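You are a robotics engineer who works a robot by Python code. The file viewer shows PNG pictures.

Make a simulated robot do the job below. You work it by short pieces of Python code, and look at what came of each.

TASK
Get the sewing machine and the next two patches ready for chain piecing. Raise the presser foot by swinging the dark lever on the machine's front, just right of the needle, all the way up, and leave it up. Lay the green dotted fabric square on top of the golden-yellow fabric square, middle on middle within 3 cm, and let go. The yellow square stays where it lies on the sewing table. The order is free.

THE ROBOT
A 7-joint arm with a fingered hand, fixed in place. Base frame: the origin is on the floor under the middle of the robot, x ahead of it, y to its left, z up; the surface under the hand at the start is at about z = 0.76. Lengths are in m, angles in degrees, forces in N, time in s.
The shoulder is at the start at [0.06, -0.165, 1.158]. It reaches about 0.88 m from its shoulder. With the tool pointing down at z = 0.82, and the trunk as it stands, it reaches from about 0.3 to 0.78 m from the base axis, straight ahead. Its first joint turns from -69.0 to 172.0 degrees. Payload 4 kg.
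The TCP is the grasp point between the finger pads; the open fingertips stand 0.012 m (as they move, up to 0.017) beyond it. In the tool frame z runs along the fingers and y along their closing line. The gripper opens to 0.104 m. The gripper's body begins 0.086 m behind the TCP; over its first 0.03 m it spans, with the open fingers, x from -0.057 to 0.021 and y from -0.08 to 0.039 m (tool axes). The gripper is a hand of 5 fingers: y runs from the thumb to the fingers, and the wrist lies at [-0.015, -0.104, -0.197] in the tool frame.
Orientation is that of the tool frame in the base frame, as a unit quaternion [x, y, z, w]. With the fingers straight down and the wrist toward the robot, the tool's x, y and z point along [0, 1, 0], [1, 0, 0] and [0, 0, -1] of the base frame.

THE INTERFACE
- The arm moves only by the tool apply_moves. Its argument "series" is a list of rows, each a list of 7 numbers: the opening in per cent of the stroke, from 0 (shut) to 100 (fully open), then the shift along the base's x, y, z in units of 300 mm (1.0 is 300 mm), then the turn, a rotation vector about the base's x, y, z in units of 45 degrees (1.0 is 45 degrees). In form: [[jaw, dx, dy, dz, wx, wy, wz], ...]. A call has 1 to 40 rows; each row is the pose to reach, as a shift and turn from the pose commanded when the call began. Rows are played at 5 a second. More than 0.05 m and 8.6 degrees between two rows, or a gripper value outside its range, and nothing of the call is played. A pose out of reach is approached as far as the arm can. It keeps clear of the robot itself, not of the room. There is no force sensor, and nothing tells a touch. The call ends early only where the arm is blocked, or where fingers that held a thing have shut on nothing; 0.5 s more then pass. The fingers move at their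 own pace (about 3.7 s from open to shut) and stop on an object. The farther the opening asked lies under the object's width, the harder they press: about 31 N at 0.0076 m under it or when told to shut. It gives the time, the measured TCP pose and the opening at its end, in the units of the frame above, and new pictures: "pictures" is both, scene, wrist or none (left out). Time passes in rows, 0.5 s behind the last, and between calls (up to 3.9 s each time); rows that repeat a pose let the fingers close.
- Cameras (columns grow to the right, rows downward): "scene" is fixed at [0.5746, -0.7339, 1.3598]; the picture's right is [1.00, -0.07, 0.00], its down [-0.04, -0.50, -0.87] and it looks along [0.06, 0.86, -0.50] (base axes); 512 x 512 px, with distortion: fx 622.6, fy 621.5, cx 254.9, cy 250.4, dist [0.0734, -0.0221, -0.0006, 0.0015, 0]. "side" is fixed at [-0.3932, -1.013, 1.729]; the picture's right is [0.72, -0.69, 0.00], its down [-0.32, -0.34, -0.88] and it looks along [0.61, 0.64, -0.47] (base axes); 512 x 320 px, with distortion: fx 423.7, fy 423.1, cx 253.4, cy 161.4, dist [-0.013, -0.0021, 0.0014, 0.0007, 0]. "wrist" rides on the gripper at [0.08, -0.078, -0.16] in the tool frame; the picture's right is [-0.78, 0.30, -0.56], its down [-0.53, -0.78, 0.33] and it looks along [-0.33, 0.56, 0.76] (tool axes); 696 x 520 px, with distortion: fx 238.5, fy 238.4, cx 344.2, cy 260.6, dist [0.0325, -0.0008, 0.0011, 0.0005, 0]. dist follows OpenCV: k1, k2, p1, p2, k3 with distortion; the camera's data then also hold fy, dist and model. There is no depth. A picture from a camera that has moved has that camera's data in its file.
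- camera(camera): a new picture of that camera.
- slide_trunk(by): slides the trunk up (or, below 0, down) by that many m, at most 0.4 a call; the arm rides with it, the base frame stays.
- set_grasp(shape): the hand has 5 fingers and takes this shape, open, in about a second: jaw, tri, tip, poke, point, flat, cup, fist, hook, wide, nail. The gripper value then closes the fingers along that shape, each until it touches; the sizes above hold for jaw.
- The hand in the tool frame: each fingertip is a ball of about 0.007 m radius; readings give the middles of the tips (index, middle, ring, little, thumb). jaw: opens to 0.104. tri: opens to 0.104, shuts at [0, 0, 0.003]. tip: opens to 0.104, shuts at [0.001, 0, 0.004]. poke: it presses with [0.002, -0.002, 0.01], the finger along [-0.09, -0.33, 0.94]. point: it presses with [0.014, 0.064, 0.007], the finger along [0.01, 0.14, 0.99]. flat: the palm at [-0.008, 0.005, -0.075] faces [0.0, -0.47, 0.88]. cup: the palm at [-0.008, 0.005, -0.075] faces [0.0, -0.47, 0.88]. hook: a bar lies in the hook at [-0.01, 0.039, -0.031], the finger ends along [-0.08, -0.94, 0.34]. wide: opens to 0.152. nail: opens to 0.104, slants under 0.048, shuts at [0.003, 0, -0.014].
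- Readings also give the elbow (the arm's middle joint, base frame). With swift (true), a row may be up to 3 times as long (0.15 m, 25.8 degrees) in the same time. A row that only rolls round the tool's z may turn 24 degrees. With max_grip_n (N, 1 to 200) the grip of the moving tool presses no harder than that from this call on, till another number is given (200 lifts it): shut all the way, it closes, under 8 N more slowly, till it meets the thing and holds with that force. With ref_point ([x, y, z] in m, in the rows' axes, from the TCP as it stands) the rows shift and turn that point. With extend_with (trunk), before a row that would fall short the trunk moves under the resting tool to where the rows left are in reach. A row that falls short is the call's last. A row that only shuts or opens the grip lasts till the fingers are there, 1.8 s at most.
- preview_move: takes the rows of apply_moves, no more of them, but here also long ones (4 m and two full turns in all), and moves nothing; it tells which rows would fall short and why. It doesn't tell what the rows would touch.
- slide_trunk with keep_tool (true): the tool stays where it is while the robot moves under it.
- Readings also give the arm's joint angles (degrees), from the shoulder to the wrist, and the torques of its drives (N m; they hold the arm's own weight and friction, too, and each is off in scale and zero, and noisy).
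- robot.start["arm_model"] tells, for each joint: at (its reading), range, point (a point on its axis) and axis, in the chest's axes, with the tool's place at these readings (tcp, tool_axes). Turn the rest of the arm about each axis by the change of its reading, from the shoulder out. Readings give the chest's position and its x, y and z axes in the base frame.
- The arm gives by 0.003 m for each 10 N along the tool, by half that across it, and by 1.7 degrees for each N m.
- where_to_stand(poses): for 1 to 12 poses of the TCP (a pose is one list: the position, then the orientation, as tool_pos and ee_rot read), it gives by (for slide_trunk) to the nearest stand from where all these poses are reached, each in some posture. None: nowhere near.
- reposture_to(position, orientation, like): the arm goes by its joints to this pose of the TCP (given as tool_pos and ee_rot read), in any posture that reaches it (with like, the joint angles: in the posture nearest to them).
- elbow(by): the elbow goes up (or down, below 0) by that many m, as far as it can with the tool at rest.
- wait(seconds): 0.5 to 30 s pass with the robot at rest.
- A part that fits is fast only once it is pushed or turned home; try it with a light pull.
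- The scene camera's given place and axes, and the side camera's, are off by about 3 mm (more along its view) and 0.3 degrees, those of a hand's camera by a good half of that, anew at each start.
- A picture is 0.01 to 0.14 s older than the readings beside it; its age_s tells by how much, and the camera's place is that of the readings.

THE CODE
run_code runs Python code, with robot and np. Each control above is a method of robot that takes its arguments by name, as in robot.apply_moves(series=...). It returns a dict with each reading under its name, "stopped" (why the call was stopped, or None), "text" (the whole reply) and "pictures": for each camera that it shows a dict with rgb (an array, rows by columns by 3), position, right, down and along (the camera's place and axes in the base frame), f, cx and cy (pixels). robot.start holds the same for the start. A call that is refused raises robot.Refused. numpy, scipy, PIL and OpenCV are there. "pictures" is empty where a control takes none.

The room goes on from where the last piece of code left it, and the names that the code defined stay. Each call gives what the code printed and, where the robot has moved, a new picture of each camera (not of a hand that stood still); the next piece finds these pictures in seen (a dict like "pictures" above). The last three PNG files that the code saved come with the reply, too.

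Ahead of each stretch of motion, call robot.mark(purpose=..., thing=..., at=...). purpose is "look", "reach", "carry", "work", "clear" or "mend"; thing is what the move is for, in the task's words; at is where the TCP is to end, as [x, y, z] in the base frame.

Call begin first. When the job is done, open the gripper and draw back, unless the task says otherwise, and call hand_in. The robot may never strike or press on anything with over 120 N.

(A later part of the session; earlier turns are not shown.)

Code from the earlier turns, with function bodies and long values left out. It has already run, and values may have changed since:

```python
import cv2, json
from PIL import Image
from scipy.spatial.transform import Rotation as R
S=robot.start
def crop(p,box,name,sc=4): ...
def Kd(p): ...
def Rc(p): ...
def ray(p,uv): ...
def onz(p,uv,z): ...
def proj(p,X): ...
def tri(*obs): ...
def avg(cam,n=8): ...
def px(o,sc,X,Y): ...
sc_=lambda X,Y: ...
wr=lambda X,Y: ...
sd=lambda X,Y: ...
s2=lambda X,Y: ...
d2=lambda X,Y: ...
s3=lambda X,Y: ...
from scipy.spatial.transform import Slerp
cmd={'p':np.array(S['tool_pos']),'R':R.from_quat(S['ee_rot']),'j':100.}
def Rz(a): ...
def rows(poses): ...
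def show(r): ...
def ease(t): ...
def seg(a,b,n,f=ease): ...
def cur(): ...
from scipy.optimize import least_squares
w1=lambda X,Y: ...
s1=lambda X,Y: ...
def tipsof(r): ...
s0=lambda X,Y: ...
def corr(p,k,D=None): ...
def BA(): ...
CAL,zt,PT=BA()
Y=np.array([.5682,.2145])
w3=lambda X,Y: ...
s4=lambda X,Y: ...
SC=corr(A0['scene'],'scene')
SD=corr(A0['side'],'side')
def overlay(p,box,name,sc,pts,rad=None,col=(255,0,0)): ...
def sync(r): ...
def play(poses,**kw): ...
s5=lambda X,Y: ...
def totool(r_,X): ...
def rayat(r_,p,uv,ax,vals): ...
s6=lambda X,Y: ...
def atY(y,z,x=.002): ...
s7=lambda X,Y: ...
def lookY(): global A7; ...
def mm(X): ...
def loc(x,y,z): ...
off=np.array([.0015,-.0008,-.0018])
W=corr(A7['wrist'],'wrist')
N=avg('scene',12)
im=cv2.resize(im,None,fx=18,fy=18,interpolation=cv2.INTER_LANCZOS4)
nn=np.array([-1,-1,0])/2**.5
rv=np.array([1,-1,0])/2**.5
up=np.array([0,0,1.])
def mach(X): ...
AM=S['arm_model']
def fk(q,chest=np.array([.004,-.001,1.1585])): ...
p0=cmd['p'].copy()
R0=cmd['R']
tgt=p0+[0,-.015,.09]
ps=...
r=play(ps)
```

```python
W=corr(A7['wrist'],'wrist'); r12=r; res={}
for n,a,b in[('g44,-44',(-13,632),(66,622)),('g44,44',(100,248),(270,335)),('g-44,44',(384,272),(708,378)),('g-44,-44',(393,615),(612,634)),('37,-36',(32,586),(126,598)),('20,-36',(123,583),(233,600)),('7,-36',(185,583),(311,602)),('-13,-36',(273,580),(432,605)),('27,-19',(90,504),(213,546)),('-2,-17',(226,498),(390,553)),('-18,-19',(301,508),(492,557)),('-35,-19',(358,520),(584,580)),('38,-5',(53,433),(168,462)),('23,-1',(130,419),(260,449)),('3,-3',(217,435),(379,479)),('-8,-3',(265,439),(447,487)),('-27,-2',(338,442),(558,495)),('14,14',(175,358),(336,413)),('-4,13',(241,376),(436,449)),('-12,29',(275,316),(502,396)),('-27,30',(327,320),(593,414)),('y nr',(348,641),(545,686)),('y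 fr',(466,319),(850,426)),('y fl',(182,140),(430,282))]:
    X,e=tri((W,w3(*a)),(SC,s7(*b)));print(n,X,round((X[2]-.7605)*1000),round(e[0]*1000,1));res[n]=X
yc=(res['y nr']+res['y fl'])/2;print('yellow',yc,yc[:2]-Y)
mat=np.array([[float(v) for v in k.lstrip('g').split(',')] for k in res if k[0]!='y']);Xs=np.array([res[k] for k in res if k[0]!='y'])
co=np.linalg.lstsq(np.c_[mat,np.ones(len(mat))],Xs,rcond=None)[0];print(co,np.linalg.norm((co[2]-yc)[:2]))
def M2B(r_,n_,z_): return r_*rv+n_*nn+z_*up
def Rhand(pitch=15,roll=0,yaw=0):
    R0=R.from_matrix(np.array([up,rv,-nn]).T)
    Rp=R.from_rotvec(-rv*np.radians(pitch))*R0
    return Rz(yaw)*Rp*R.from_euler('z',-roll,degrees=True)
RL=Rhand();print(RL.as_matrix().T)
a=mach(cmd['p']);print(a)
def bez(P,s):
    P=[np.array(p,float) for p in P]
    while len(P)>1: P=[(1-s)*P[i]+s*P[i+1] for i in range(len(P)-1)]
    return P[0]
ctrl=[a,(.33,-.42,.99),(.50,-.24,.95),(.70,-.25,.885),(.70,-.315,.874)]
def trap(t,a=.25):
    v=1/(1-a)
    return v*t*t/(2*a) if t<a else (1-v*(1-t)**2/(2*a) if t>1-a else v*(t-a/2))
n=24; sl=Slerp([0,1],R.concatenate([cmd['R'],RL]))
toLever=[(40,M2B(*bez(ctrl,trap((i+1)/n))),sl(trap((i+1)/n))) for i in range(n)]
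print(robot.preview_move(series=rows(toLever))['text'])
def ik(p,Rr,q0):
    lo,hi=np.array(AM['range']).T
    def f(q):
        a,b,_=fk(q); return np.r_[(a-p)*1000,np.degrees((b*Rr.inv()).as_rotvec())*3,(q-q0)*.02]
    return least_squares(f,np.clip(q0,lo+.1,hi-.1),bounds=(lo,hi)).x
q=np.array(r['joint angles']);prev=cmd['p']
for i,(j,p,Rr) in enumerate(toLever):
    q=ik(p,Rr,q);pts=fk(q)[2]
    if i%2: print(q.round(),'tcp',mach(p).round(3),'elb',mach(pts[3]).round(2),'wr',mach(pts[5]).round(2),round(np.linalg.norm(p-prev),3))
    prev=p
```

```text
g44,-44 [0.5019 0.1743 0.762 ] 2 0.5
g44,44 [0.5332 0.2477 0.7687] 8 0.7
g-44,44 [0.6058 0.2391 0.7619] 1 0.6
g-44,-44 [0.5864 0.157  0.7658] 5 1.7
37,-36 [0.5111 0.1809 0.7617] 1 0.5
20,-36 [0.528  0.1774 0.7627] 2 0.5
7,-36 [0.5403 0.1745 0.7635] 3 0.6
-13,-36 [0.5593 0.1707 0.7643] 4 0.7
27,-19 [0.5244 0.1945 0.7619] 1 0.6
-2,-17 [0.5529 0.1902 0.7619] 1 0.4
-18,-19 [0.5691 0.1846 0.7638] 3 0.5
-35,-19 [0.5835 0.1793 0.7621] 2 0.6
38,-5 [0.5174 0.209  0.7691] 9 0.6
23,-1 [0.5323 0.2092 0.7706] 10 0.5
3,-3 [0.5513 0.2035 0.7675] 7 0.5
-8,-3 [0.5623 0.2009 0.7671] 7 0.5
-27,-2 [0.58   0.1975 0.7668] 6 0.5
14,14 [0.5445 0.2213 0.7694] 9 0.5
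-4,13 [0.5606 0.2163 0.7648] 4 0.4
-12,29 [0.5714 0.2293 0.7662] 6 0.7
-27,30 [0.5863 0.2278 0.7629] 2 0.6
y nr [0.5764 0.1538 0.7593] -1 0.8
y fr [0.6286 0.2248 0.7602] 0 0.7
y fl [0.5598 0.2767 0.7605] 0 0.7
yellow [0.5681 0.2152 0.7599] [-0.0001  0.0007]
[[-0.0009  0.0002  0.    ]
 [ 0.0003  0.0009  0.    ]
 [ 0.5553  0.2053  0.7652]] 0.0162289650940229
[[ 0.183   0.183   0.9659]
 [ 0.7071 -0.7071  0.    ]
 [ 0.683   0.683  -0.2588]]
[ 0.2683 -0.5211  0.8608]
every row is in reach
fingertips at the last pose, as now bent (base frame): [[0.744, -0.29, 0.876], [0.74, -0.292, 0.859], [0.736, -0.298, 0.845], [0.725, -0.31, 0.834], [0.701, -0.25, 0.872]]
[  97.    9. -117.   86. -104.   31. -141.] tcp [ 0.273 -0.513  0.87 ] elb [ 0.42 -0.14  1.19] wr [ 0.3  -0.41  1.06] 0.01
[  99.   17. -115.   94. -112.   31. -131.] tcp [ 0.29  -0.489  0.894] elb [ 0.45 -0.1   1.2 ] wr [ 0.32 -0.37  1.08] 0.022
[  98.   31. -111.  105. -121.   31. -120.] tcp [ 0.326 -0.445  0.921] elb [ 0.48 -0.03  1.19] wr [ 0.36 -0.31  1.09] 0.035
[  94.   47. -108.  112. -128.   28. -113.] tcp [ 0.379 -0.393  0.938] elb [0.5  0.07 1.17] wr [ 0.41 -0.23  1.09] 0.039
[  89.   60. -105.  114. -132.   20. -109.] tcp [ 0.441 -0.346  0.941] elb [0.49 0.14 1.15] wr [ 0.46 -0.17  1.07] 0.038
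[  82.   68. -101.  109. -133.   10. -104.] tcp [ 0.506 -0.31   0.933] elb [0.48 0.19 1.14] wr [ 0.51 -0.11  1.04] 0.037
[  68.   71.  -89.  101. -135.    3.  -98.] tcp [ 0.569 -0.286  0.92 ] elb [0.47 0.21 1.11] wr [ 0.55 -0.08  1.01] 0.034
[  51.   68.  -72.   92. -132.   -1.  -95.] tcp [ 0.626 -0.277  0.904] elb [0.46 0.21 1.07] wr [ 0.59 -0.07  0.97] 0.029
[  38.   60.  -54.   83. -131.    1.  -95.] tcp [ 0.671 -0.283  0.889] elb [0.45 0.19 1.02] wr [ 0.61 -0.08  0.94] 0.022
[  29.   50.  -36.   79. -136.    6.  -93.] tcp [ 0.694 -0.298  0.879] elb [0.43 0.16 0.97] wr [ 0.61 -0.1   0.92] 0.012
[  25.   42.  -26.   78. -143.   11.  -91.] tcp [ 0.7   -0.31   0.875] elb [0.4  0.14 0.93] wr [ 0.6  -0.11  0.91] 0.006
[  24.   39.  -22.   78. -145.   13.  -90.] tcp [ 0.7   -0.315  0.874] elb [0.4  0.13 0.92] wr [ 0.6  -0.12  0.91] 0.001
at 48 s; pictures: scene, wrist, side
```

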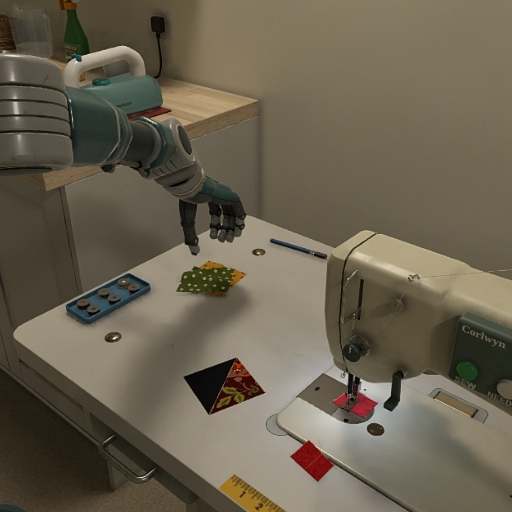

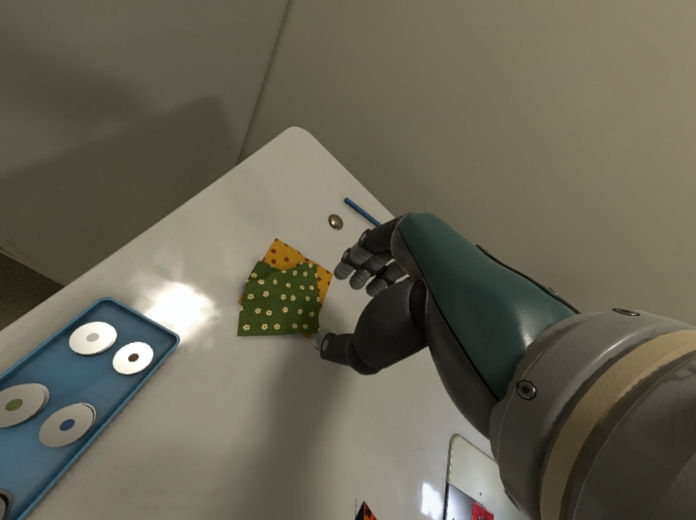

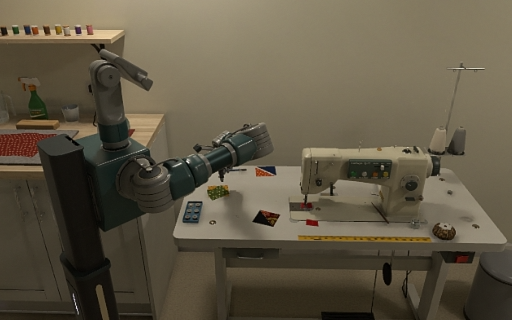

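```python
robot.mark(purpose='reach',thing='dark presser foot lever',at=M2B(.70,-.379,.867).tolist())
rg=robot.set_grasp(shape='tip');show(rg)
r=play(toLever)
def lookL(box=(230,200,430,400)):
    global B
    robot.camera(camera='side')
    B={c:avg(c,3) for c in('scene','wrist','side')}
    crop((255*(B['wrist']['rgb']/255.)**.7).astype(np.uint8),box,'a.png',5)
    crop((255*(B['scene']['rgb']/255.)**.7).astype(np.uint8),(330,330,450,440),'b.png',9)
lookL()
```

```text
t 49.0
stopped None
tool_pos [0.5585, 0.1784, 0.8592]
ee_rot [0.327, 0.945, 0.0, 0.002]
finger_gap 0.094
fingertips [[0.0, 0.0582, 0.0029], [-0.0092, -0.0043, -0.0445], [-0.0249, -0.0071, -0.0509], [-0.0356, -0.0089, -0.0585], [-0.0002, -0.0593, 0.0024]]
joint angles [97.0, 6.2, -117.2, 83.2, -103.7, 32.2, -142.0]
joint torques [19.89, -0.45, 6.93, -2.72, -0.27, -0.62, -0.18]
elbow [0.3968, -0.1835, 1.1921]
chest position [0.0034, -0.0026, 1.1576]
t 55.1
stopped None
tool_pos [0.7192, -0.2728, 0.8729]
ee_rot [0.737, 0.301, 0.555, -0.241]
finger_gap 0.0423
fingertips [[0.0, 0.0275, 0.004], [-0.009, -0.0046, -0.0477], [-0.0253, -0.0067, -0.0553], [-0.0365, -0.0076, -0.0614], [0.0002, -0.0291, 0.0034]]
joint angles [24.7, 39.5, -23.0, 78.7, -145.7, 14.2, -88.8]
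joint torques [14.93, 7.71, 5.4, 3.84, -0.14, -1.35, -0.17]
elbow [0.1872, -0.3737, 0.9236]
chest position [0.0025, -0.0026, 1.158]
cmd [ 0.7177 -0.2722  0.874 ] err [ 0.0015 -0.0006 -0.0011] [0.4769 1.2328 0.3571]
at 55 s; pictures: scene, wrist, side, a.png, b.png
```

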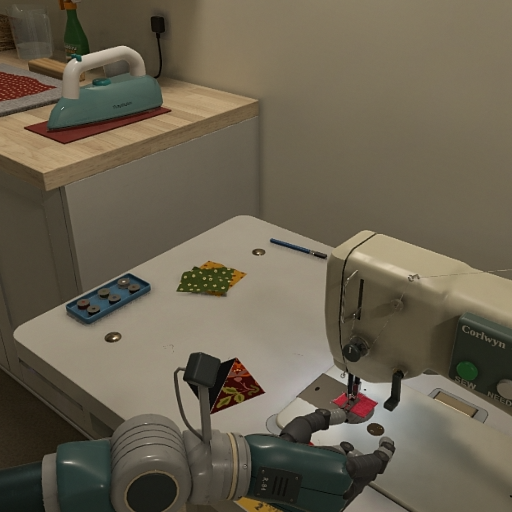

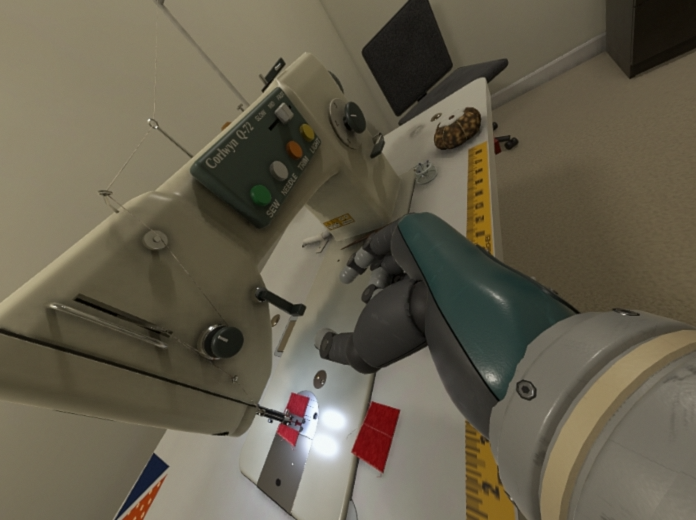

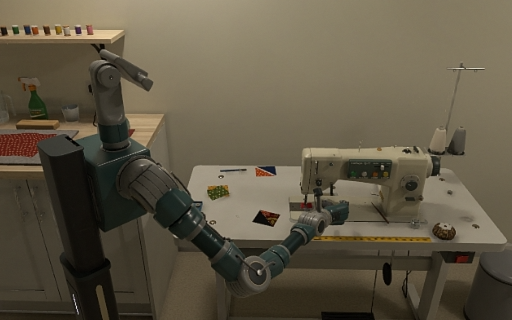

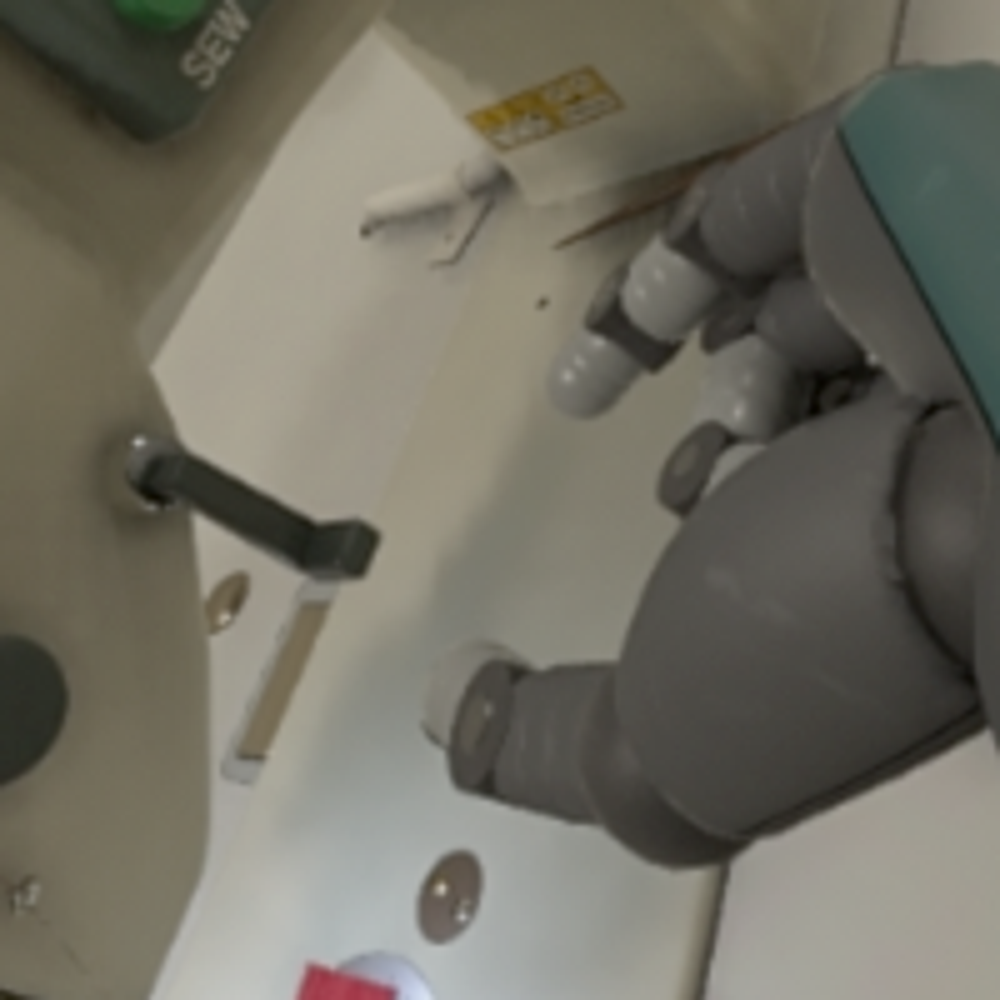

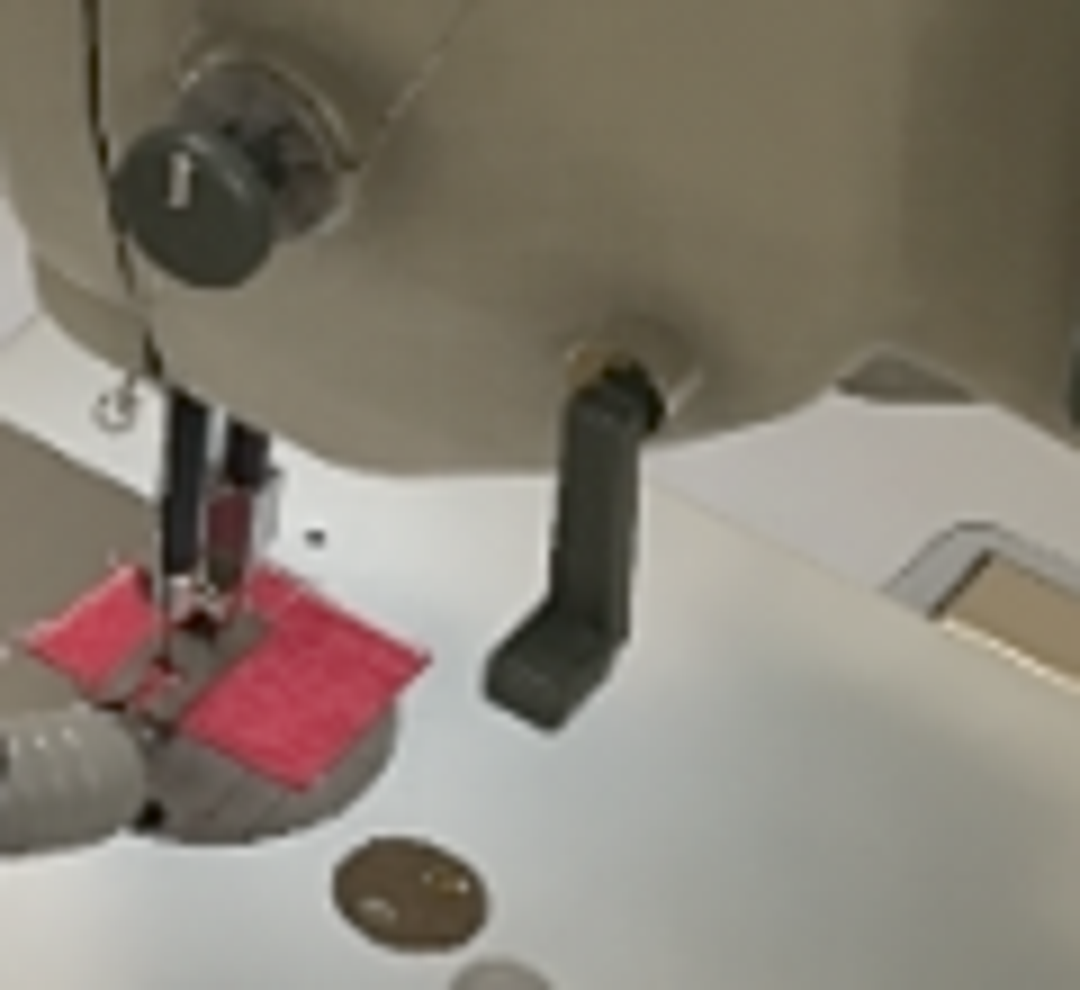

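```python
r13=r; B0=B
W=corr(B['wrist'],'wrist'); wl=lambda X,Y:px((230,200),5,X,Y); sl_=lambda X,Y:px((330,330),9,X,Y)
for n,a,b in[('tab front centre',(360,552),(520,692)),('tab lower right',(380,535),(553,732)),('tab lower left',(363,578),(486,695)),('bar top front',(177,472),(598,412)),('boss face',(153,472),(615,392)),('inner corner',(310,546),(582,615)),('index',(583,380),(500,1003))]:
    X,e=tri((W,wl(*a)),(SC,sl_(*b)));print(n,mach(X),round(e[0]*1000,1))
print(mach(tipsof(r)))
def boxpts(lo,hi):
    c=[np.array([x,y,z]) for x in(lo[0],hi[0]) for y in(lo[1],hi[1]) for z in(lo[2],hi[2])]
    return [(c[i],c[j]) for i in range(8) for j in range(i) if bin(i^j).count('1')==1]
def draw(p,box,name,sc,edges,g=.55):
    im=np.array(Image.fromarray(p['rgb']).crop(box).resize(((box[2]-box[0])*sc,(box[3]-box[1])*sc),Image.LANCZOS))
    im=(255*(im/255.)**g).astype(np.uint8)
    for a,b in edges:
        u=(proj(p,np.array([M2B(*a),M2B(*b)]))+.5-box[:2])*sc
        cv2.line(im,tuple(int(v) for v in u[0]),tuple(int(v) for v in u[1]),(255,0,0),1)
    Image.fromarray(im).save(name)
N=corr(avg('wrist',10),'wrist')
draw(N,(245,275,315,325),'a.png',16,[])
crop(N,(245,380,330,460),'c.png',10)
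```

```text
tab front centre [ 0.7    -0.3699  0.8654] 1.6
tab lower right [ 0.7051 -0.3695  0.8627] 1.4
tab lower left [ 0.6959 -0.3694  0.8627] 1.6
bar top front [ 0.6988 -0.3846  0.8996] 1.5
boss face [ 0.6984 -0.3889  0.9009] 0.6
inner corner [ 0.7005 -0.3836  0.8681] 1.9
index [ 0.7268 -0.3171  0.8734] 2.2
[[ 0.7289 -0.3197  0.8712]
 [ 0.6972 -0.2673  0.8771]
 [ 0.6949 -0.2556  0.8635]
 [ 0.6939 -0.2467  0.8543]
 [ 0.6723 -0.3188  0.8728]]
at 55 s; pictures: a.png, c.png
```

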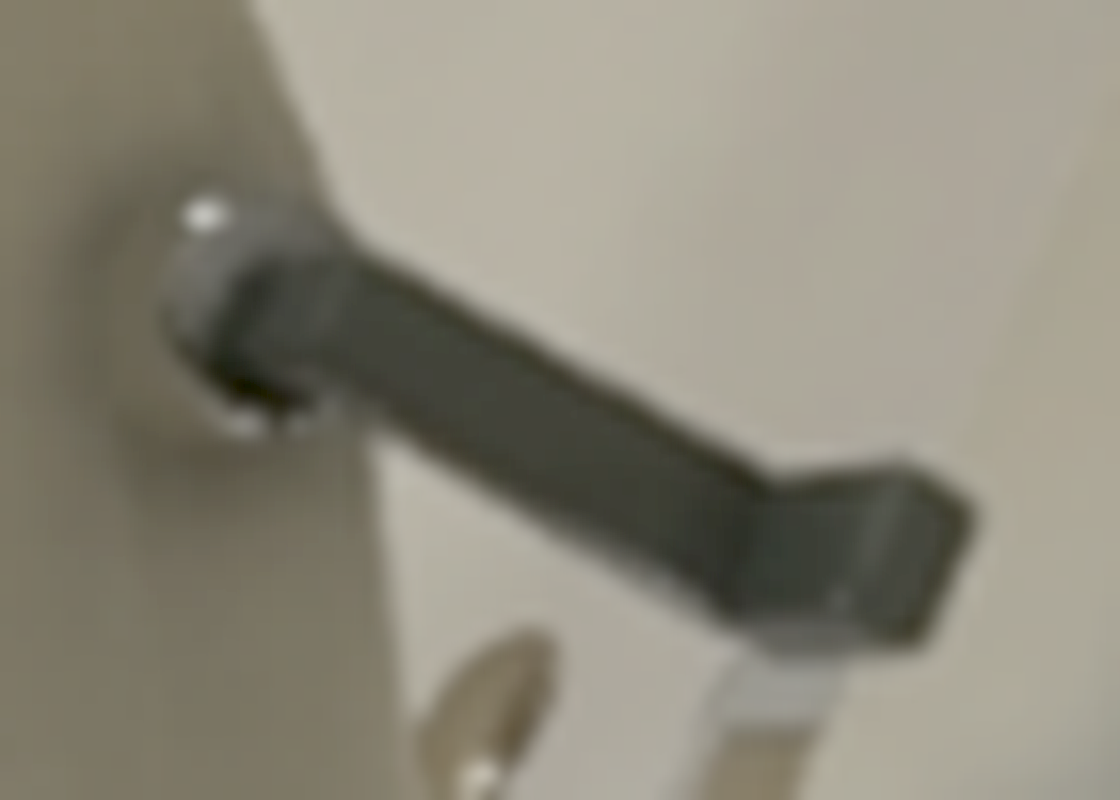

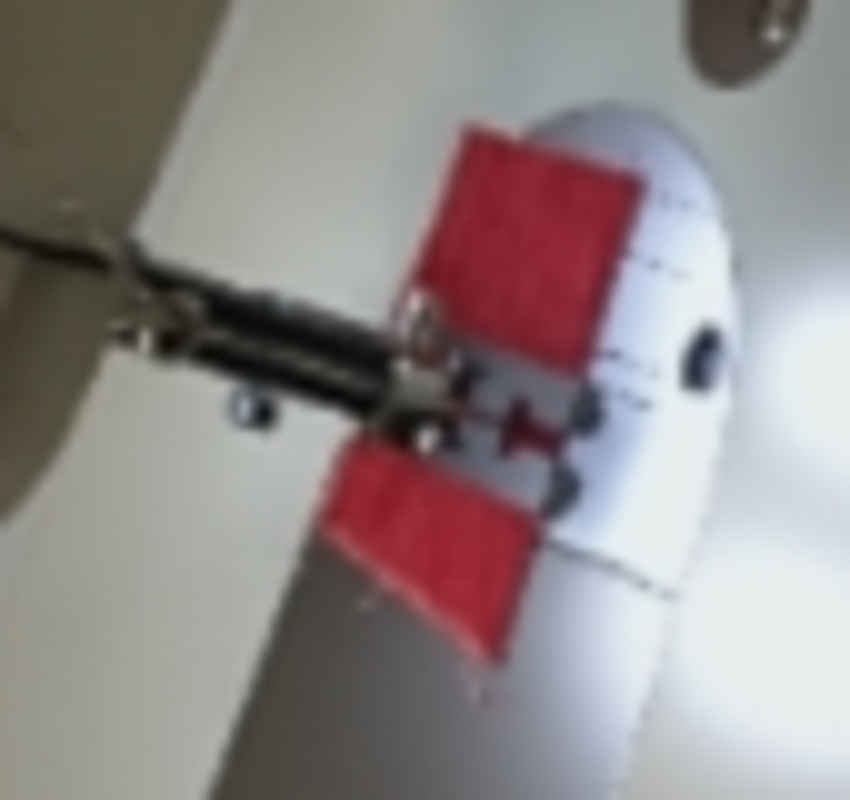

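```python
off=np.array([.0013,-.0006,-.0013])
tgt=M2B(.6997,-.3752,.866)
robot.mark(purpose='reach',thing='dark presser foot lever',at=tgt.tolist())
r=play(seg(cur(),(24,tgt-off,RL),7)); lookL((270,240,400,370))
print(mach(tipsof(r)))
LE=boxpts((.695,-.384,.8625),(.705,-.370,.868))+boxpts((.695,-.390,.864),(.704,-.384,.900))
def tipedges(r):
    T=mach(tipsof(r))[[0,4]]; return [(T[0],T[1])]
draw(corr(B['wrist'],'wrist'),(280,255,380,355),'a.png',10,LE+tipedges(r))
draw(corr(B['scene'],'scene'),(355,355,435,435),'b.png',12,LE+tipedges(r))
```

```text
t 56.9
stopped None
tool_pos [0.7622, -0.2297, 0.8653]
ee_rot [0.737, 0.301, 0.555, -0.241]
finger_gap 0.0237
fingertips [[-0.0001, 0.0207, 0.005], [-0.0094, -0.0042, -0.0471], [-0.0253, -0.0067, -0.0553], [-0.036, -0.0072, -0.0618], [-0.0001, -0.0207, 0.0026]]
joint angles [31.6, 30.8, -24.7, 70.1, -149.7, 14.4, -90.9]
joint torques [16.79, 5.27, 3.9, 4.31, -0.17, -1.21, -0.28]
elbow [0.2317, -0.3312, 0.9154]
chest position [0.0029, -0.0023, 1.158]
cmd [ 0.7588 -0.2289  0.8673] err [ 0.0034 -0.0008 -0.002 ] [0.4769 1.2328 0.3571]
[[ 0.722  -0.3815  0.8634]
 [ 0.6975 -0.3286  0.8689]
 [ 0.6948 -0.3164  0.8559]
 [ 0.6942 -0.3073  0.8473]
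 [ 0.6807 -0.3789  0.8649]]
at 57 s; pictures: scene, wrist, side, a.png, b.png
```

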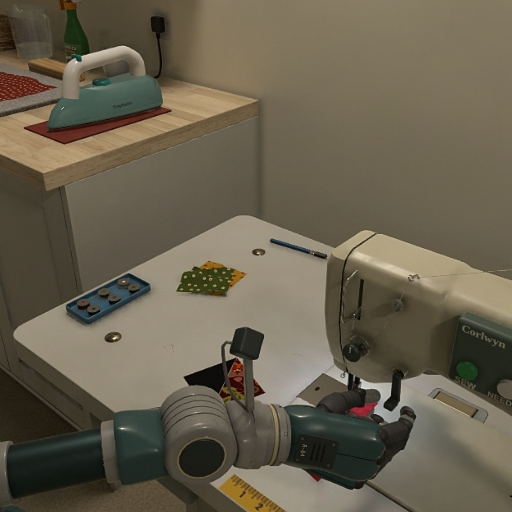

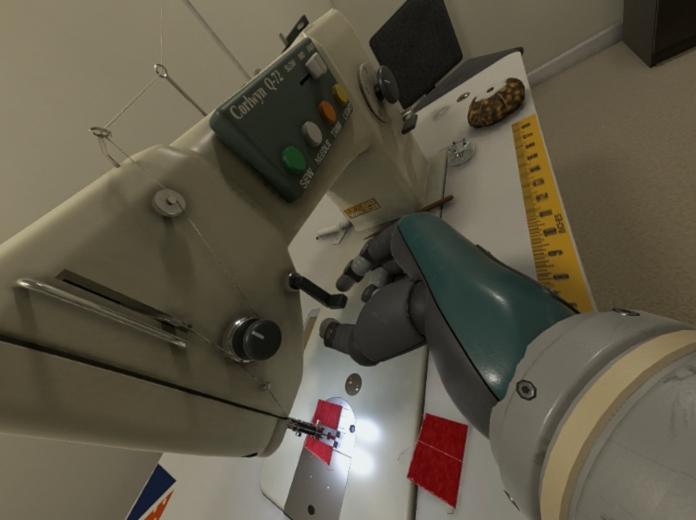

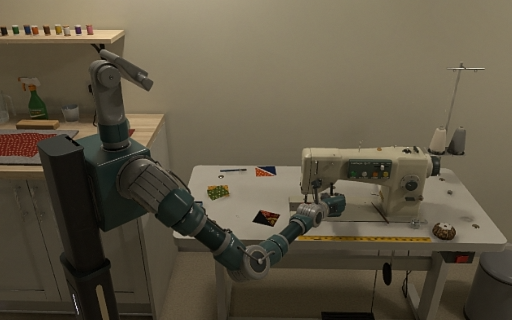

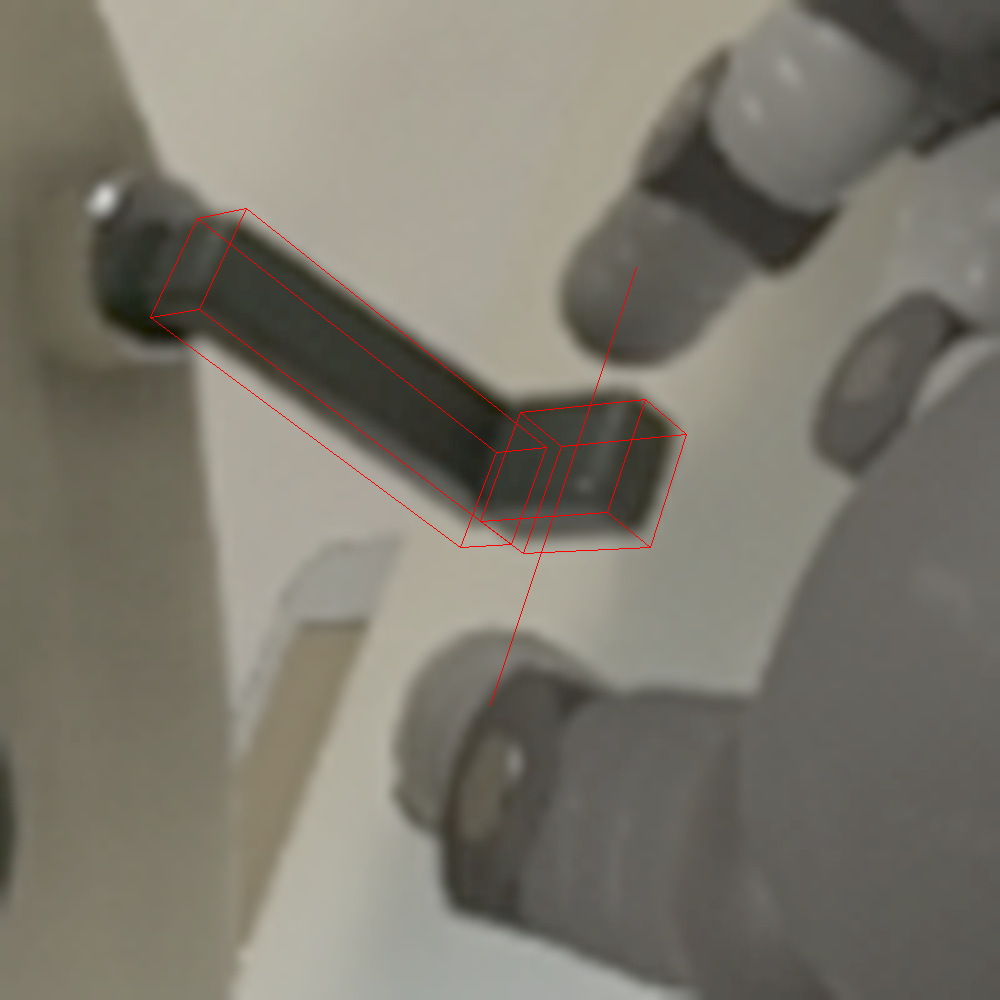

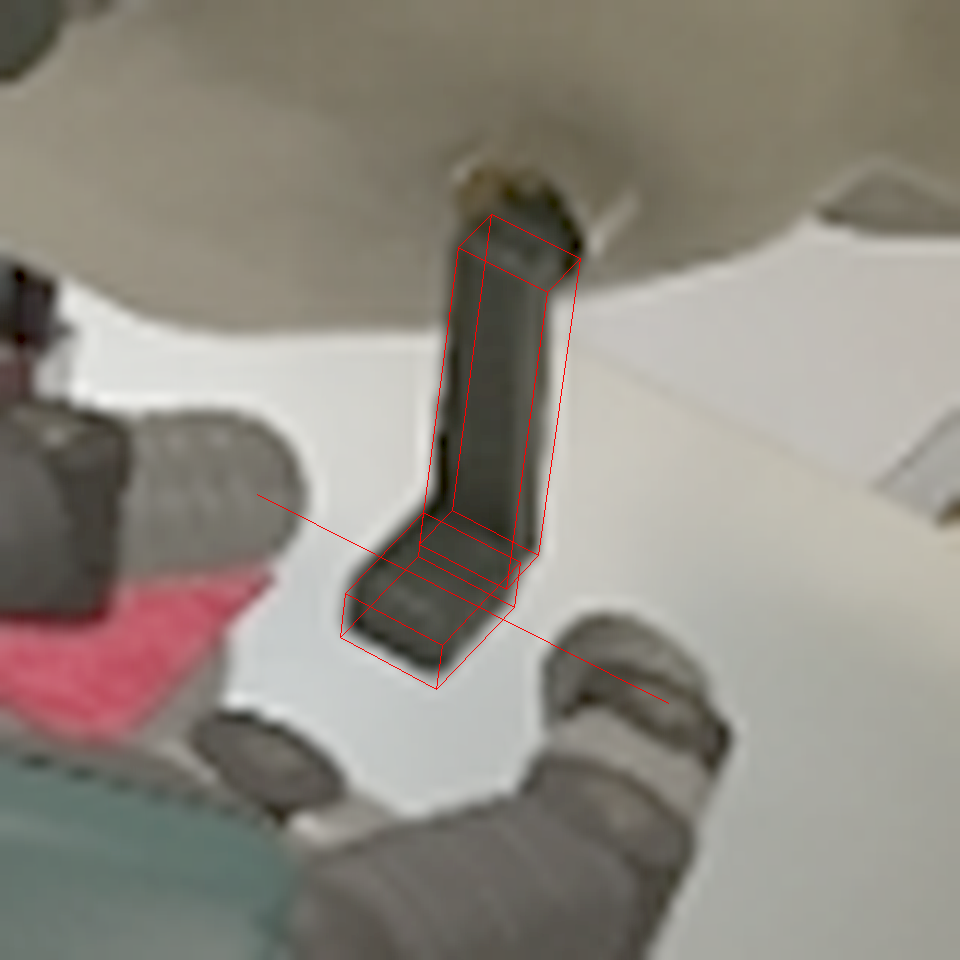

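```python
pg=cmd['p']+M2B(.001,0,.001)
robot.mark(purpose='reach',thing='dark presser foot lever',at=(pg+off).tolist())
r=play([(16,pg,RL),(0,pg,RL)],max_grip_n=8); rgrip=r
robot.camera(camera='side'); Bg={c:avg(c,2) for c in('scene','wrist')}
print(mach(tipsof(r)))
if r['finger_gap']>.004 and not r['stopped']:
    robot.mark(purpose='work',thing='dark presser foot lever',at=(pg+off+M2B(.004,.004,.001)).tolist())
    r=play([(0,pg+M2B(.002,.002,.0004),RL),(0,pg+M2B(.004,.004,.001),RL)])
lookL();print(mach(tipsof(r)))
def two(a,b,box,name,sc):
    ims=[cv2.resize(p['rgb'][box[1]:box[3],box[0]:box[2]],None,fx=sc,fy=sc,interpolation=cv2.INTER_LANCZOS4) for p in(a,b)]
    Image.fromarray((255*(np.hstack(ims)/255.)**.6).astype(np.uint8)).save(name)
two(Bg['wrist'],B['wrist'],(275,255,375,355),'a.png',7)
two(Bg['scene'],B['scene'],(365,360,430,430),'b.png',10)
draw(corr(B['scene'],'scene'),(355,355,435,435),'c.png',12,LE)
```

```text
t 58.8
stopped None
tool_pos [0.7628, -0.2291, 0.8663]
ee_rot [0.738, 0.3, 0.555, -0.24]
finger_gap 0.006
fingertips [[0.0006, 0.0092, 0.0057], [-0.0074, -0.0043, -0.0518], [-0.0255, -0.0071, -0.0595], [-0.0363, -0.0083, -0.0661], [-0.0004, -0.0123, 0.0011]]
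joint angles [31.7, 30.8, -24.6, 70.0, -149.8, 14.6, -90.9]
joint torques [16.06, 4.06, 3.64, 4.55, -0.2, -1.23, -0.22]
elbow [0.2312, -0.3315, 0.915]
chest position [0.0038, -0.0036, 1.1583]
cmd [ 0.7595 -0.2296  0.8683] err [ 0.0033  0.0005 -0.002 ] [0.4305 1.2889 0.1738]
[[ 0.7105 -0.3831  0.8651]
 [ 0.6974 -0.3255  0.8732]
 [ 0.6943 -0.3132  0.8579]
 [ 0.6929 -0.3039  0.8493]
 [ 0.6891 -0.3783  0.8659]]
t 59.5
stopped None
tool_pos [0.7636, -0.2325, 0.8663]
ee_rot [0.736, 0.301, 0.556, -0.242]
finger_gap 0.0056
fingertips [[0.0006, 0.0073, 0.0041], [-0.0083, -0.0029, -0.0588], [-0.0248, -0.0061, -0.0651], [-0.0371, -0.0054, -0.0704], [0.0001, -0.0134, 0.0024]]
joint angles [31.9, 31.5, -25.3, 69.9, -148.7, 14.2, -90.9]
joint torques [16.92, 8.0, 5.4, 3.86, -0.1, -1.47, -0.21]
elbow [0.2286, -0.3379, 0.9172]
chest position [0.0033, -0.0035, 1.1587]
cmd [ 0.7595 -0.2352  0.8693] err [ 0.0041  0.0027 -0.003 ] [0.6223 1.1191 0.4296]
[[ 0.7116 -0.3797  0.8656]
 [ 0.7021 -0.3166  0.8739]
 [ 0.6986 -0.3062  0.8597]
 [ 0.6992 -0.2978  0.8493]
 [ 0.6909 -0.3778  0.866 ]]
at 60 s; pictures: scene, wrist, side, a.png, b.png, c.png
```

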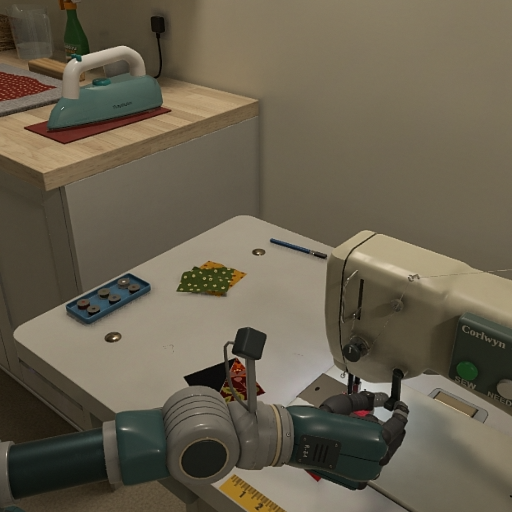

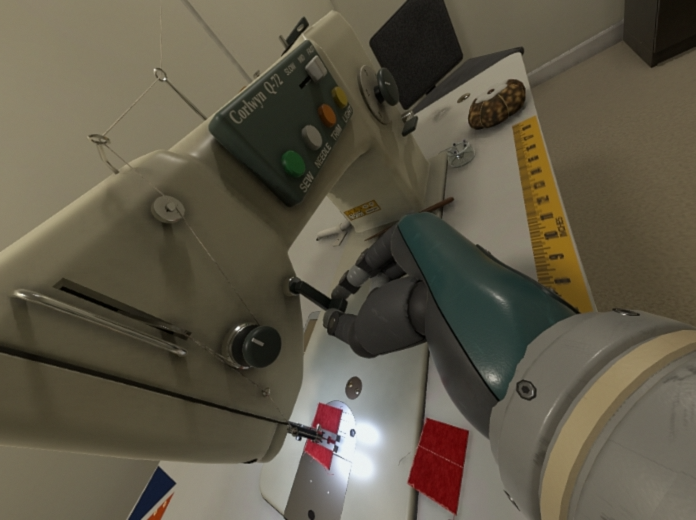

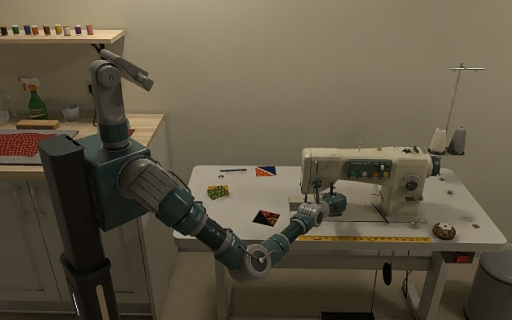

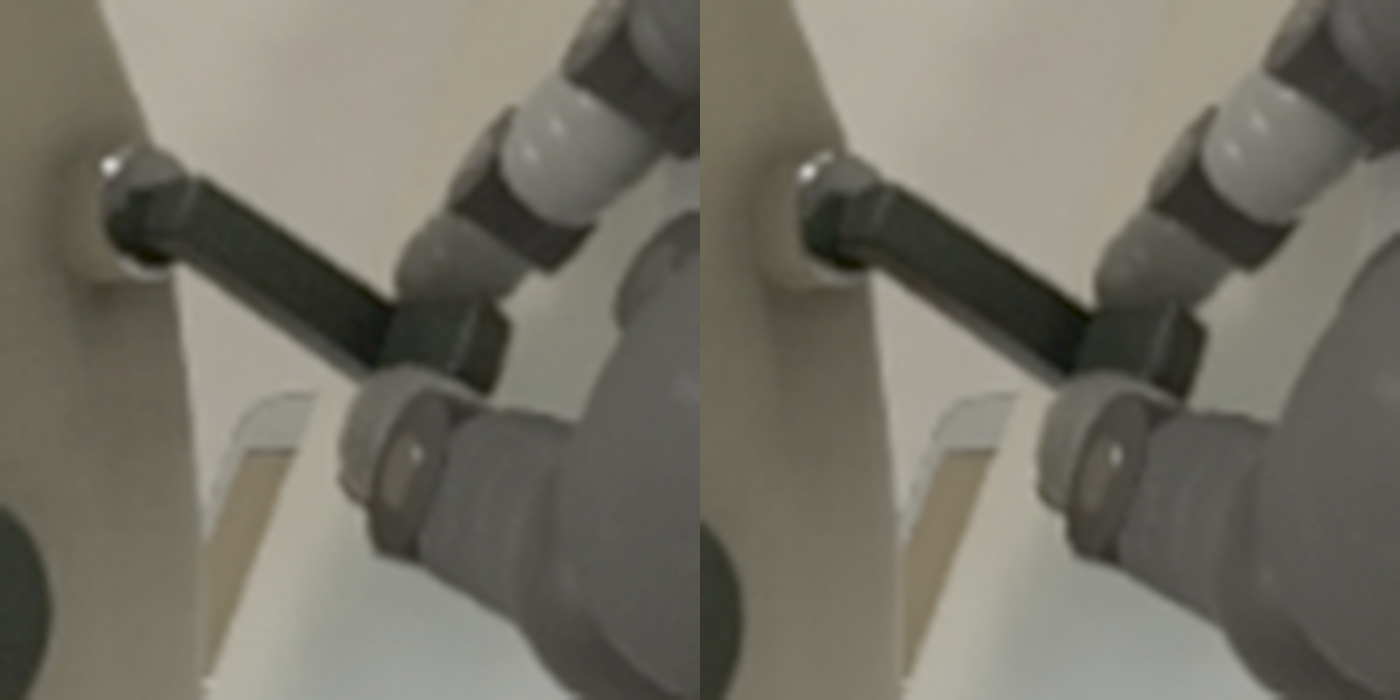

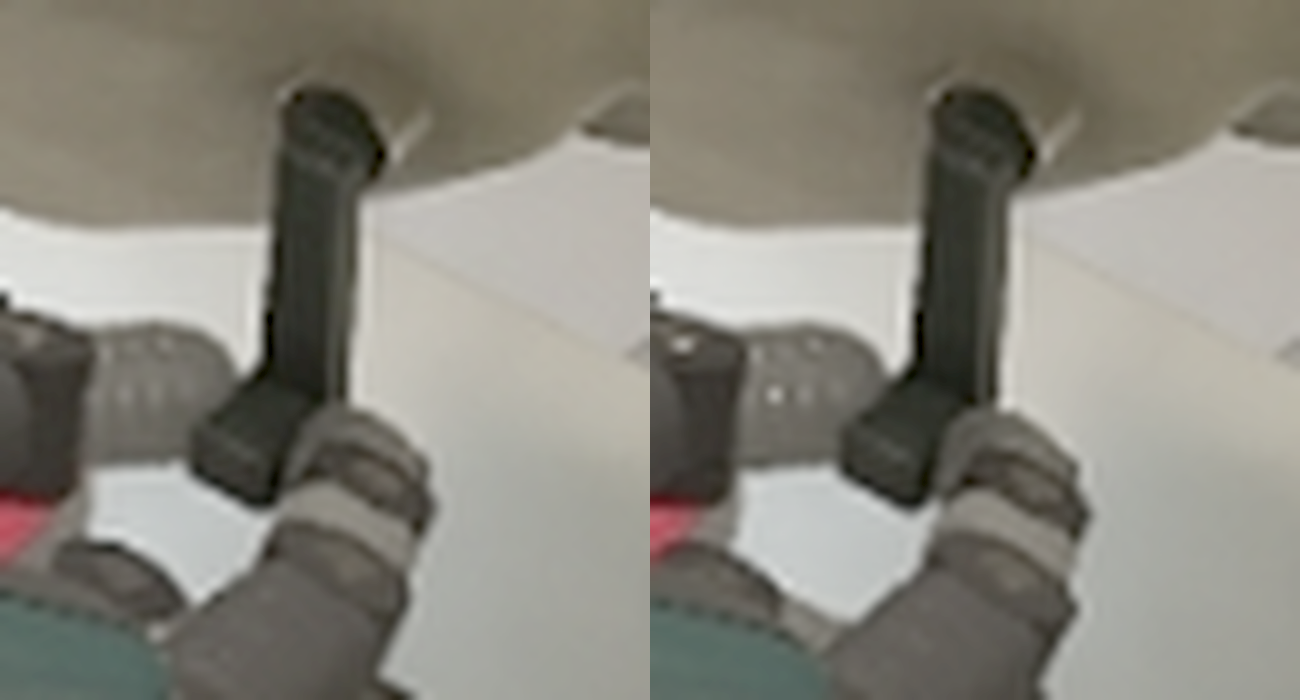

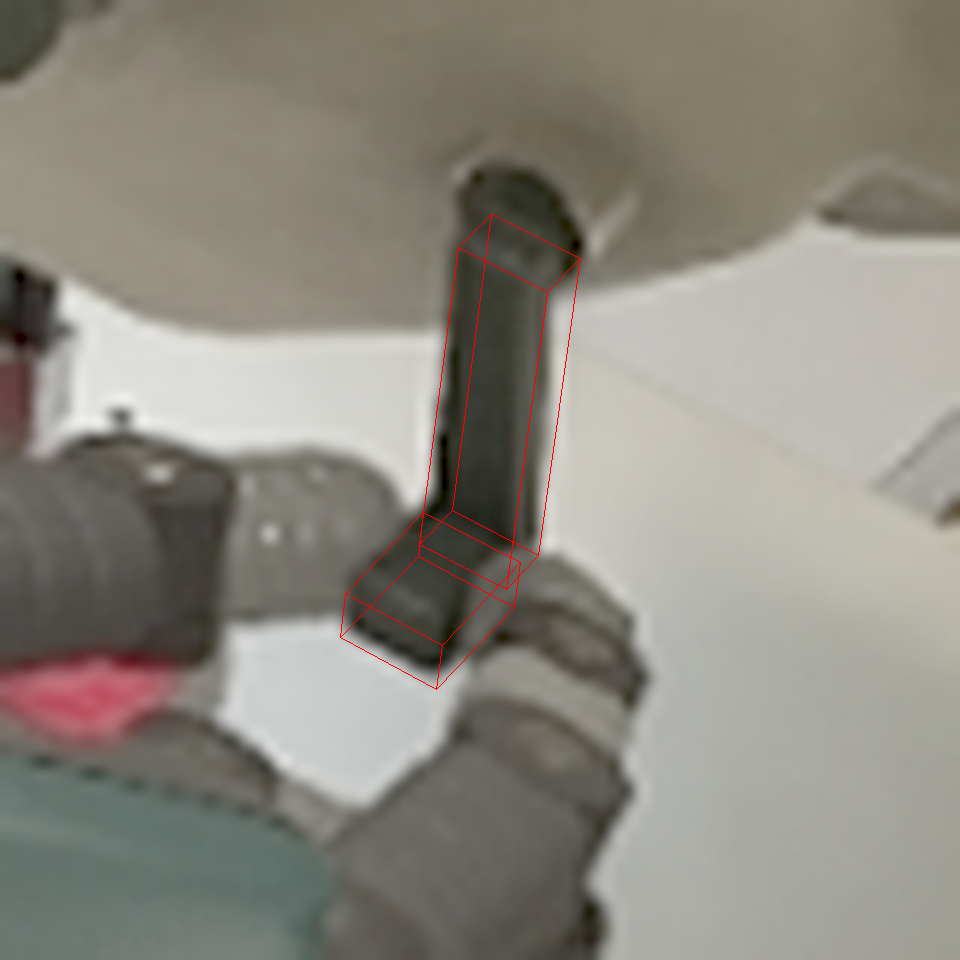

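```python
r14=r
def jac(q):
    q=np.array(q,float);p=fk(q)[0]; return np.array([(fk(q+np.eye(7)[i]*.01)[0]-p)/np.radians(.01) for i in range(7)])
J=jac(r['joint angles']);print(mach(J))
d=np.array(r['joint torques'])-rgrip['joint torques'];print(mach(np.linalg.lstsq(J,d,rcond=None)[0]))
a=Bg['scene']['rgb'].astype(float).mean(2);b=avg('scene',6)['rgb'].astype(float).mean(2);c=B0['scene']['rgb'].astype(float).mean(2)
np.set_printoptions(linewidth=200)
for v in(386,390,394): print(v);print(c[v,388:404].round());print(a[v,388:404].round());print(b[v,388:404].round())
for u in(386,388,390): print(u);print(c[404:415,u].round());print(a[404:415,u].round());print(b[404:415,u].round())
```

```text
[[ 0.2018 -0.2029  0.7002]
 [ 0.4098  0.4591  0.0564]
 [ 0.3379  0.1936  0.3366]
 [-0.2596 -0.2172  0.4186]
 [-0.0365 -0.0252  0.0299]
 [ 0.0032  0.045  -0.2162]
 [ 0.0125 -0.0007  0.0362]]
[1.0061 6.5079 2.4146]
386
[172. 171. 177. 130.  22.  22.  24.  26.  25.  27.  35.  39.  50. 171. 158. 156.]
[172. 171. 178. 130.  19.  14.  17.  17.  17.  18.  30.  37.  47. 170. 157. 157.]
[171. 171. 178. 129.  19.  15.  17.  16.  16.  19.  30.  37.  49. 170. 158. 157.]
390
[175. 176. 189.  69.  21.  22.  25.  24.  24.  26.  38.  39.  86. 171. 161. 159.]
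[174. 178. 189.  67.  12.  16.  15.  16.  16.  16.  31.  37.  86. 172. 161. 160.]
[175. 176. 190.  66.  12.  14.  15.  15.  15.  17.  32.  37.  85. 171. 161. 159.]
394
[175. 181. 176.  26.  15.  21.  22.  22.  22.  26.  38.  39. 141. 171. 164. 161.]
[184. 184. 177.  26.   7.  13.  12.  11.  13.  17.  31.  35. 140. 171. 165. 162.]
[182. 183. 176.  26.   6.  12.  12.  11.  13.  16.  30.  35. 140. 172. 165. 162.]
386
[ 31.  31.  30.  25.  30. 148. 174. 164. 163. 162. 161.]
[ 23.  23.  22.  17.  25. 148. 174. 163. 161. 161. 161.]
[ 24.  23.  22.  16.  26. 148. 174. 164. 162. 161. 161.]
388
[ 39.  33.  33.  30.  25.  26. 127. 169. 161. 159. 158.]
[ 36.  26.  23.  22.  15.  20. 129. 171. 162. 158. 157.]
[ 37.  29.  23.  21.  16.  21. 127. 170. 161. 159. 157.]
390
[ 28.  40.  33.  33.  29.  26.  27. 110. 161. 157. 154.]
[ 21.  31.  20.  17.  18.  13.  18. 114. 170. 167. 160.]
[ 23.  34.  22.  19.  19.  14.  18. 111. 163. 158. 158.]
at 60 s; pictures: none, as the robot has not moved
```

```python
def arc_r(a,L=.035): return M2B(L*np.sin(np.radians(a)),0,L*(1-np.cos(np.radians(a))))
robot.mark(purpose='work',thing='dark presser foot lever',at=(pg+off+arc_r(15)).tolist())
r=play([(0,pg+arc_r(10)+M2B(0,.002,0),RL),(0,pg+arc_r(15),RL)])
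lookL();print(mach(tipsof(r)))
d=np.array(r['joint torques'])-rgrip['joint torques'];print(d,mach(np.linalg.lstsq(jac(r['joint angles']),d,rcond=None)[0]))
two(Bg['wrist'],B['wrist'],(275,255,375,355),'a.png',7)
two(Bg['scene'],B['scene'],(365,360,430,430),'b.png',10)
b=B['scene']['rgb'].astype(float).mean(2)
print(a[390,388:404].round());print(b[390,388:404].round());print(a[404:415,388].round());print(b[404:415,388].round())
```

```text
t 60.4
stopped None
tool_pos [0.7666, -0.2349, 0.8662]
ee_rot [0.737, 0.301, 0.556, -0.24]
finger_gap 0.0052
fingertips [[0.0009, 0.0069, 0.0039], [-0.0077, -0.0022, -0.0574], [-0.0254, -0.0041, -0.0667], [-0.0371, -0.0054, -0.0704], [-0.0004, -0.0143, 0.0037]]
joint angles [33.4, 31.8, -26.9, 68.0, -147.4, 13.2, -91.3]
joint torques [17.27, 7.72, 5.0, 2.8, -0.15, -1.01, -0.24]
elbow [0.2372, -0.3353, 0.9228]
chest position [0.0037, -0.0025, 1.1584]
cmd [ 0.7659 -0.236   0.8695] err [ 0.0007  0.0011 -0.0033] [0.4275 1.1137 0.2658]
[[ 0.715  -0.38    0.8659]
 [ 0.7064 -0.3186  0.8741]
 [ 0.7043 -0.3049  0.8596]
 [ 0.7028 -0.2982  0.8493]
 [ 0.6938 -0.3794  0.8651]]
[ 1.21  3.66  1.36 -1.75  0.05  0.22 -0.02] [5.3457 1.9359 0.188 ]
[174. 178. 189.  67.  12.  16.  15.  16.  16.  16.  31.  37.  86. 172. 161. 160.]
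[174. 172. 171. 172. 184.  78.  10.  12.  15.  14.  14.  20.  34.  33.  74. 157.]
[ 36.  26.  23.  22.  15.  20. 129. 171. 162. 158. 157.]
[ 29.  15.  12.  11.  10.  27. 126. 169. 161. 158. 158.]
at 60 s; pictures: scene, wrist, side, a.png, b.png
```

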